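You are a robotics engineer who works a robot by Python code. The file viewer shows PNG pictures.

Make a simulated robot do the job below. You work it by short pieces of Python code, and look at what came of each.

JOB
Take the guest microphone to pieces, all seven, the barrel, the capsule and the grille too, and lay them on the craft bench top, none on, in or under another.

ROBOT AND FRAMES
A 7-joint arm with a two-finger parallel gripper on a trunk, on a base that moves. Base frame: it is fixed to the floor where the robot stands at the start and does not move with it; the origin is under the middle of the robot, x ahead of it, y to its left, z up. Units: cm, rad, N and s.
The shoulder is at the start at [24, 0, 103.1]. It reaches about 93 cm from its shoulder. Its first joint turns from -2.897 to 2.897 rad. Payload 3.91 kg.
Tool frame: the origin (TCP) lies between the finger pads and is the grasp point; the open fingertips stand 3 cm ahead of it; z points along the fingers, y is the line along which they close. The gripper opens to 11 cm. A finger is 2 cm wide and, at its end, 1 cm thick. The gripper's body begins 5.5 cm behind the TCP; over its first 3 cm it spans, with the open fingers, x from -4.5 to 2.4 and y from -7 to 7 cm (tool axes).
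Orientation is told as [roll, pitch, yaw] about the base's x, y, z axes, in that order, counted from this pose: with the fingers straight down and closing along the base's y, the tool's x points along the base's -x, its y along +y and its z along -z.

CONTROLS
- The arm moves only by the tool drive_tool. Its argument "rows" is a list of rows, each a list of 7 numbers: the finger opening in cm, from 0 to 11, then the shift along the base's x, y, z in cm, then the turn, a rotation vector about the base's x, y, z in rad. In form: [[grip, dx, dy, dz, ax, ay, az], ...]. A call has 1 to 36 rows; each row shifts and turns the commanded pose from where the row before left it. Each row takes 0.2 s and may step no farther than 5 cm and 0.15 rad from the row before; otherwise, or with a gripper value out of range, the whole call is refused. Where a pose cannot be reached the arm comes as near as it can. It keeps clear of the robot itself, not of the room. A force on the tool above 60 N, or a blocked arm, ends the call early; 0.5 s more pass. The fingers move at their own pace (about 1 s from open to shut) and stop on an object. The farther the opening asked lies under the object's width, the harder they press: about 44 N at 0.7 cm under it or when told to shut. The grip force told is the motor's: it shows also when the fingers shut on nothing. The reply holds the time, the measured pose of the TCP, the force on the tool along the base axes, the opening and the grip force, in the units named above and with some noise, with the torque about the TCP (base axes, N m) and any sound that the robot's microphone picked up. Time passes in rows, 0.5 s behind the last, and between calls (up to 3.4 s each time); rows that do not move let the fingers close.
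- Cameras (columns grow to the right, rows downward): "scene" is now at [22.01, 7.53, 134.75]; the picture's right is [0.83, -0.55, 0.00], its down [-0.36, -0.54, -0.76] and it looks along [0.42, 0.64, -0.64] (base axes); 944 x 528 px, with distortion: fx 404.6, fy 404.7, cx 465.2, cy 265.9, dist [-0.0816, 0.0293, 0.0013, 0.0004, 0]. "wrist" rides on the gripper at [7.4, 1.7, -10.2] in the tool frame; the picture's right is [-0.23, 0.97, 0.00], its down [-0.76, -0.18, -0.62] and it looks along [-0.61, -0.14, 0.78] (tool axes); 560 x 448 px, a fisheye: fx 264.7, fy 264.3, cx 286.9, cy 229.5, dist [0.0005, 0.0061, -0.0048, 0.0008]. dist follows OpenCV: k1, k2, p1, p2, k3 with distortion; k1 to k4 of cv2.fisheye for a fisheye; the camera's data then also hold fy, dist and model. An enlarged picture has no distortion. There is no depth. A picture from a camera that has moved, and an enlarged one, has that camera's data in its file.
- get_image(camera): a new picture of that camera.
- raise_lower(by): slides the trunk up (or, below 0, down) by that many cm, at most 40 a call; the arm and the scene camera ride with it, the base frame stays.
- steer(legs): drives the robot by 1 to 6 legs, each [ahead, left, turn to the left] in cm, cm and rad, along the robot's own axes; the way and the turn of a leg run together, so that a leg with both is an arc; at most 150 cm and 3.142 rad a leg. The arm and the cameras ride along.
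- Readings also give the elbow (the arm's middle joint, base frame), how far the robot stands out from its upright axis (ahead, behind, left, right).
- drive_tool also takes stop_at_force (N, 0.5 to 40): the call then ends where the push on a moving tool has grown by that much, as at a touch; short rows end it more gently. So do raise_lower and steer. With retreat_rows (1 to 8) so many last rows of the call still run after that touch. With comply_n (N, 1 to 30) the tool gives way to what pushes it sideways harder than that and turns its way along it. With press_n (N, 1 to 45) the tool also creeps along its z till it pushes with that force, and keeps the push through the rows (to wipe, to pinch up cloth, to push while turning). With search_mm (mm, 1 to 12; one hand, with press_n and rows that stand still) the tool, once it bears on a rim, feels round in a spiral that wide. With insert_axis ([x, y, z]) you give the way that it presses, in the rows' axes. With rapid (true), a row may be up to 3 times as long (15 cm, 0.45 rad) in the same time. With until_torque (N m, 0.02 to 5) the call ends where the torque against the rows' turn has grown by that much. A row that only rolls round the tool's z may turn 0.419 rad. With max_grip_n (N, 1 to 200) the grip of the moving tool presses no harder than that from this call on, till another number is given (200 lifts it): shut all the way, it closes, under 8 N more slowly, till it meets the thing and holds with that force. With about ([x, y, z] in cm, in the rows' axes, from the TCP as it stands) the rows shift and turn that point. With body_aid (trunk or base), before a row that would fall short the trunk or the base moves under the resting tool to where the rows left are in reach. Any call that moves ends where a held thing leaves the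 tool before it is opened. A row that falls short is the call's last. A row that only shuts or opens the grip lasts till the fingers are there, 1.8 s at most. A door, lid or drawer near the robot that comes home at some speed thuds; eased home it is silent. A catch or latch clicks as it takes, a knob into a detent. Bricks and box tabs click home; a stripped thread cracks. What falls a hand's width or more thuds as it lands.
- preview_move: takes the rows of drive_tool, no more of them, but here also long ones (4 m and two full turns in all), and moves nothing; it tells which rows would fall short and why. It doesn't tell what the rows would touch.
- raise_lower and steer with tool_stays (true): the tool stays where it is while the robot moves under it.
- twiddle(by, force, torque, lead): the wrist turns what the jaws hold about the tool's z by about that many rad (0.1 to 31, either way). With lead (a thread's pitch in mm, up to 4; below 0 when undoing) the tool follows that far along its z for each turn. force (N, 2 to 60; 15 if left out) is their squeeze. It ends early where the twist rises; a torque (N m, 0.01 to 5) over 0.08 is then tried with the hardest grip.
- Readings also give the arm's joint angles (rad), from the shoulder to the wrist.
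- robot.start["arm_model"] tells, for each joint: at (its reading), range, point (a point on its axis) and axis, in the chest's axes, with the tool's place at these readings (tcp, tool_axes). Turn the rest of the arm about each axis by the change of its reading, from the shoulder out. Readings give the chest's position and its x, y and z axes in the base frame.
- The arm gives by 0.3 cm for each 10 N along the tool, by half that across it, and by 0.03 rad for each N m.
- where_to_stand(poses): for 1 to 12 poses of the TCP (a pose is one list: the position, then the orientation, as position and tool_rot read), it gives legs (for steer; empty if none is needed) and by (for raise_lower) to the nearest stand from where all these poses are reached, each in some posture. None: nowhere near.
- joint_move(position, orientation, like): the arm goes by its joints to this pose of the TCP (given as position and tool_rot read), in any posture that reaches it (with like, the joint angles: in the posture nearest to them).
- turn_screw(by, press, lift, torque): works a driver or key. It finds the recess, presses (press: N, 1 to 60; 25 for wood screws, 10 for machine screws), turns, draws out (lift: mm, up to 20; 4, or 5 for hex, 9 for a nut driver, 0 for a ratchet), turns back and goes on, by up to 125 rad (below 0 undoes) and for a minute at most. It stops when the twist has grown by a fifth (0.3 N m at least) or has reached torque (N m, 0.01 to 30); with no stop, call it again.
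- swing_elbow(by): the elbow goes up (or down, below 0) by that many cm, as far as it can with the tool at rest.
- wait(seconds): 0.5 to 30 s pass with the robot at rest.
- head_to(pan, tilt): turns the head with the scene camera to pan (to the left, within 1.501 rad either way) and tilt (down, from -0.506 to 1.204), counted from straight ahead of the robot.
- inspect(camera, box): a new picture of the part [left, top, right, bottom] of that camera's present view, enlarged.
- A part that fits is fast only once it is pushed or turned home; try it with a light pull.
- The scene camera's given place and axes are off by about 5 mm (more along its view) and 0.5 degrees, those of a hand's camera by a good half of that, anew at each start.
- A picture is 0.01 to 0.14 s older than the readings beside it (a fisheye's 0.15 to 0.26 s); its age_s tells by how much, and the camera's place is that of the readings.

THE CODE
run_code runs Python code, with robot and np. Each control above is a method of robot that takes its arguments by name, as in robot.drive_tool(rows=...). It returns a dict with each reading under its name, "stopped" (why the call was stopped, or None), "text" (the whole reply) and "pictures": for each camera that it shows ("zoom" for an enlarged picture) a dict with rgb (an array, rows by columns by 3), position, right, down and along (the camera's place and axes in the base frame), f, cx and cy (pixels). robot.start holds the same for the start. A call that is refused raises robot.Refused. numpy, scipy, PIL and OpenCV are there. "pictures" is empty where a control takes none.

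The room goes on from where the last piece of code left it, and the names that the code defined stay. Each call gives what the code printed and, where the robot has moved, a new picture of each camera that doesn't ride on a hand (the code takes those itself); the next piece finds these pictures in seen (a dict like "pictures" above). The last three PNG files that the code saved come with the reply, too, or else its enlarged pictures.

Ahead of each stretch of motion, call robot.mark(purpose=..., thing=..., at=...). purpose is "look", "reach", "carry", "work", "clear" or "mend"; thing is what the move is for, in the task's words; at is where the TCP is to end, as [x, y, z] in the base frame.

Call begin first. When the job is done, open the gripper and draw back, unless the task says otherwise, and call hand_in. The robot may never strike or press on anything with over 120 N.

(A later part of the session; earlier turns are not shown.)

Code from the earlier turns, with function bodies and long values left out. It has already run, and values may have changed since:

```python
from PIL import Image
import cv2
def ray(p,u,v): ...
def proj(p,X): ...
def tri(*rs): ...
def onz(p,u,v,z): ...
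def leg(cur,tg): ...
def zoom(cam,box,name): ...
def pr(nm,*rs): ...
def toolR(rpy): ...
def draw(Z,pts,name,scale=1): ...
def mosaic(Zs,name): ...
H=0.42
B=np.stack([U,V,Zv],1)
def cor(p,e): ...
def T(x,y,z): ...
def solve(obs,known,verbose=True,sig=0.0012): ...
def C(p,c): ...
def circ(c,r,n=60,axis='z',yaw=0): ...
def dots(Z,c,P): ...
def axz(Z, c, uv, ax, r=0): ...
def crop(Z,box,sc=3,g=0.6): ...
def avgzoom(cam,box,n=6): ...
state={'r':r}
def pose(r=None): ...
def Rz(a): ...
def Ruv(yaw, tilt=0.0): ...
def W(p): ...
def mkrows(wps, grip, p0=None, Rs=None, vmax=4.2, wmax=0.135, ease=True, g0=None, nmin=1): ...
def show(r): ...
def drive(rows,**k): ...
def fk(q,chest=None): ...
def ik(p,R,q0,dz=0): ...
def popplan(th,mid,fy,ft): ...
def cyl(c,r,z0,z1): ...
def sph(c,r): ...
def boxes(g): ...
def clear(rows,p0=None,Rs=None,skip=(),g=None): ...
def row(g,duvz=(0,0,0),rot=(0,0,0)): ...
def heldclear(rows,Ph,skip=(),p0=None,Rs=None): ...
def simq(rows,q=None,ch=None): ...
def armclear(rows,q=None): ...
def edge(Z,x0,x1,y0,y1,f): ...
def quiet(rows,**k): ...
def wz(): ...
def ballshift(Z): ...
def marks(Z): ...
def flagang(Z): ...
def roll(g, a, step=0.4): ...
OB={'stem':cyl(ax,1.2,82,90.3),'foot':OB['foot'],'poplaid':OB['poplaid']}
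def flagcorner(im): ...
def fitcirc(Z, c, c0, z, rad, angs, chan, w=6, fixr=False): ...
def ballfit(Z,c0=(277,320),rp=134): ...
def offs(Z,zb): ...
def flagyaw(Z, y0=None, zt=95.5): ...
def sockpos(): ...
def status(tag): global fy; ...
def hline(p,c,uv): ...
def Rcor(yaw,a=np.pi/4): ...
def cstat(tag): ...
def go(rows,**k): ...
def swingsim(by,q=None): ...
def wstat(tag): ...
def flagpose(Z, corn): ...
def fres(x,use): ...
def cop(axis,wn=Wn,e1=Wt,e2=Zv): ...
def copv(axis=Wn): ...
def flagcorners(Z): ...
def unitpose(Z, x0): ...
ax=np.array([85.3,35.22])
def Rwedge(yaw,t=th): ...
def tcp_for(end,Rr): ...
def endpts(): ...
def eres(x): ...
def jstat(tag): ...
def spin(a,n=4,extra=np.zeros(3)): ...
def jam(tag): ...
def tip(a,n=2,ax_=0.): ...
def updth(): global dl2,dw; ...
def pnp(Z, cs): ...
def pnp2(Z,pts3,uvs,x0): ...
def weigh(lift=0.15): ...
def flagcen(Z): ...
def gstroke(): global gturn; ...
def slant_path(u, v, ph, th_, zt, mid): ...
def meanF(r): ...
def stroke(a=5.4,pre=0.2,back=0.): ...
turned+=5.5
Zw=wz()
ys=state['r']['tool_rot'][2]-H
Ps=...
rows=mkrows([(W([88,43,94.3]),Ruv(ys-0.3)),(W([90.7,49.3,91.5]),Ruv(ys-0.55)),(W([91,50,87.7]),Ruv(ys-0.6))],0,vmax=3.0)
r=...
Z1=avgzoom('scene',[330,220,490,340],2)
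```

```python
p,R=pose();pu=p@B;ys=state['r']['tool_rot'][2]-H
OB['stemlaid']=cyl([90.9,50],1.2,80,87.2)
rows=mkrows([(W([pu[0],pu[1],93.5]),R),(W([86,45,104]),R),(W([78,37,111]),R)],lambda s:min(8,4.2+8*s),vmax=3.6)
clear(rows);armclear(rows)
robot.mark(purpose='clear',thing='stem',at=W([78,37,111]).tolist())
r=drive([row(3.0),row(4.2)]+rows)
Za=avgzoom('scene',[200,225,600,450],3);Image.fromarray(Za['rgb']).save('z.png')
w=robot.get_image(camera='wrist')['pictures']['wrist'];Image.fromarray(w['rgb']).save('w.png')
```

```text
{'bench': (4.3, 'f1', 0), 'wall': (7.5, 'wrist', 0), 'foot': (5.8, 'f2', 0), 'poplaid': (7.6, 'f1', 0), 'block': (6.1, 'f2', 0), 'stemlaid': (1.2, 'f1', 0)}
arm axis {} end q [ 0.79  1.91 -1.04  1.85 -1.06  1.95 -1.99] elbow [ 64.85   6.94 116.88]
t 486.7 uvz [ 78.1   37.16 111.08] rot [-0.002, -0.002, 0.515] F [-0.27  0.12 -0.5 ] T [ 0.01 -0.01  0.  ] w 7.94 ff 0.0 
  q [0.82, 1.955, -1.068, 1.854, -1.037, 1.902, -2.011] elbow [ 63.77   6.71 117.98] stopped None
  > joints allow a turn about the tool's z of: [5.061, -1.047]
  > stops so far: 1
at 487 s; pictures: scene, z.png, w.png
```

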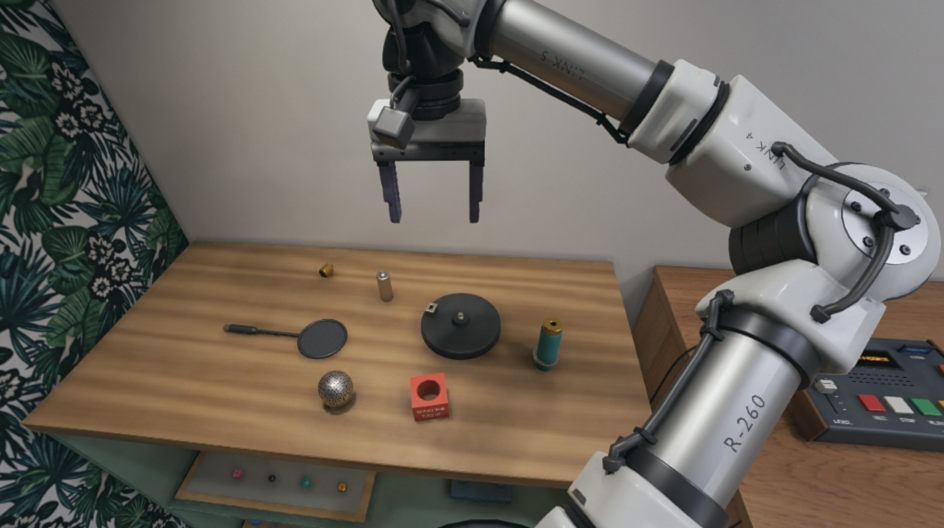

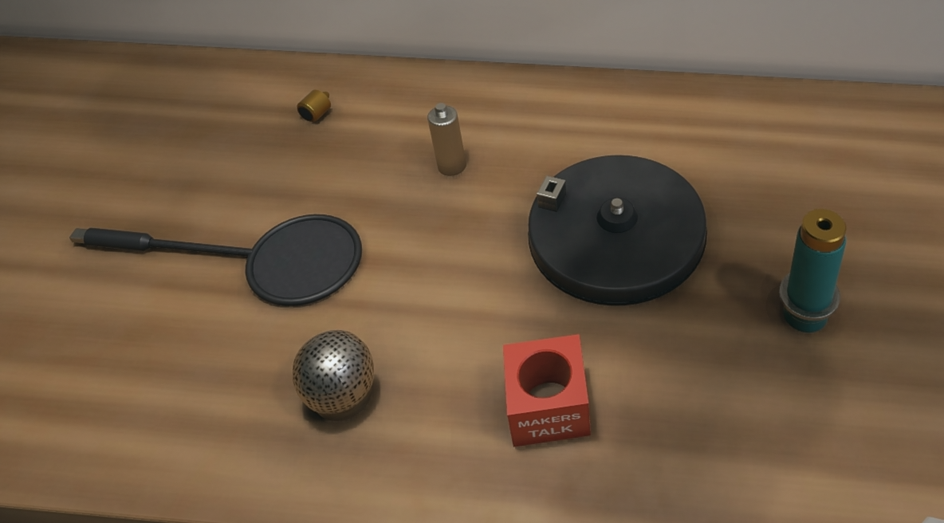

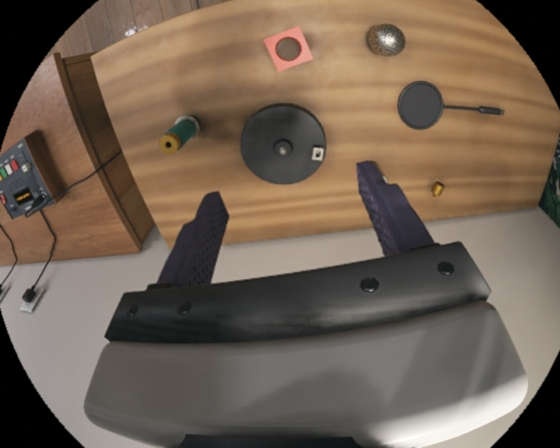

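```python
state['r']=robot.wait(seconds=2)
Zb=avgzoom('scene',[200,225,600,450],3)
ga=cv2.cvtColor(Za['rgb'],cv2.COLOR_RGB2GRAY).astype(np.float32);gb=cv2.cvtColor(Zb['rgb'],cv2.COLOR_RGB2GRAY).astype(np.float32)
for n,(x0,y0_,x1,y1) in dict(capsule=(290,82,340,130),stem=(420,95,475,182),foot=(520,148,715,310),barrel=(772,200,855,340),flag=(495,328,600,452),grille=(285,322,385,430),pop=(62,205,370,312)).items():
    m=cv2.matchTemplate(gb[y0_-8:y1+8,x0-8:x1+8],ga[y0_:y1,x0:x1],cv2.TM_CCOEFF_NORMED);j,i=np.unravel_index(m.argmax(),m.shape);print(n,'shift px',i-8,j-8,round(float(m.max()),3))
Image.fromarray(crop(Zb,[0,0,Zb['rgb'].shape[1],Zb['rgb'].shape[0]],1,0.8)).save('z.png')
print([l for l in state['r']['text'].split('\n') if 'heard' in l])
```

```text
capsule shift px 0 0 0.999
stem shift px 0 0 0.998
foot shift px 0 0 0.999
barrel shift px 0 0 0.999
flag shift px 0 0 0.999
grille shift px 0 0 0.999
pop shift px 0 0 0.999
[]
at 489 s; pictures: scene, z.png
```

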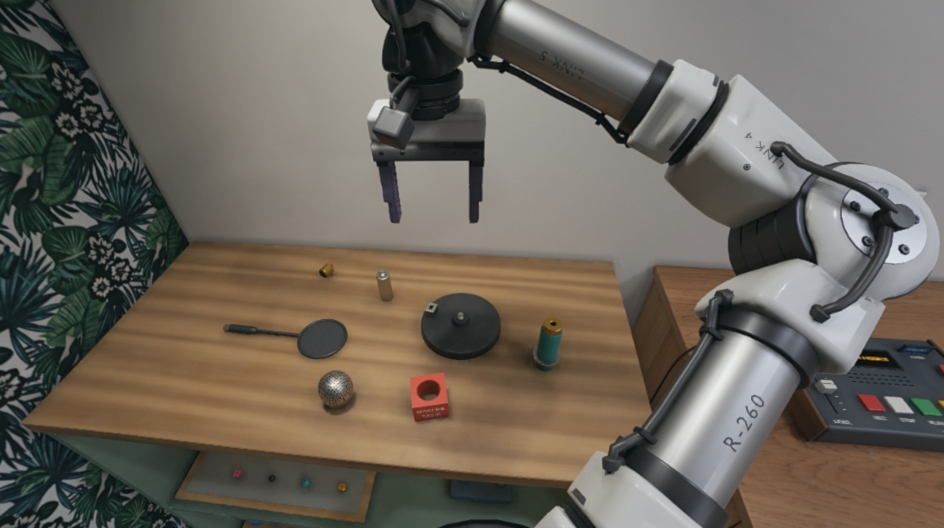

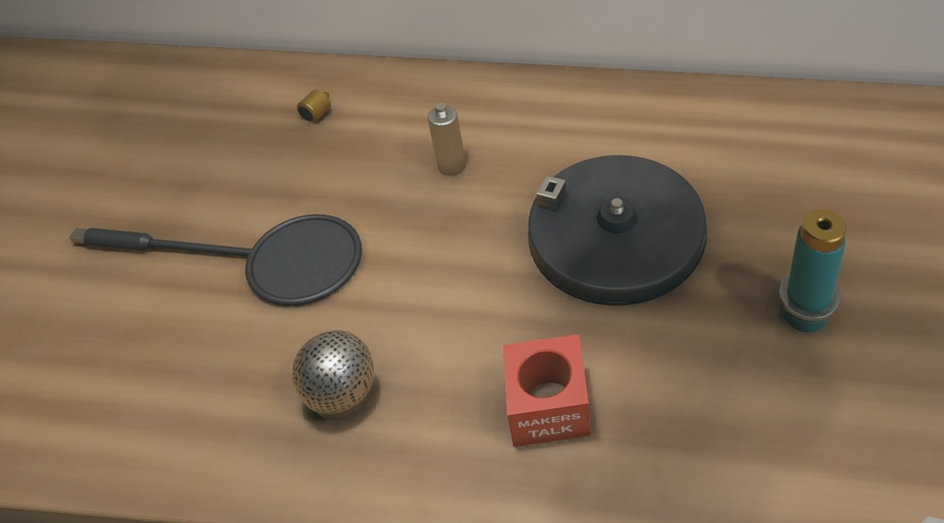

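Request:
hand_in()

```text
Handed in.
```

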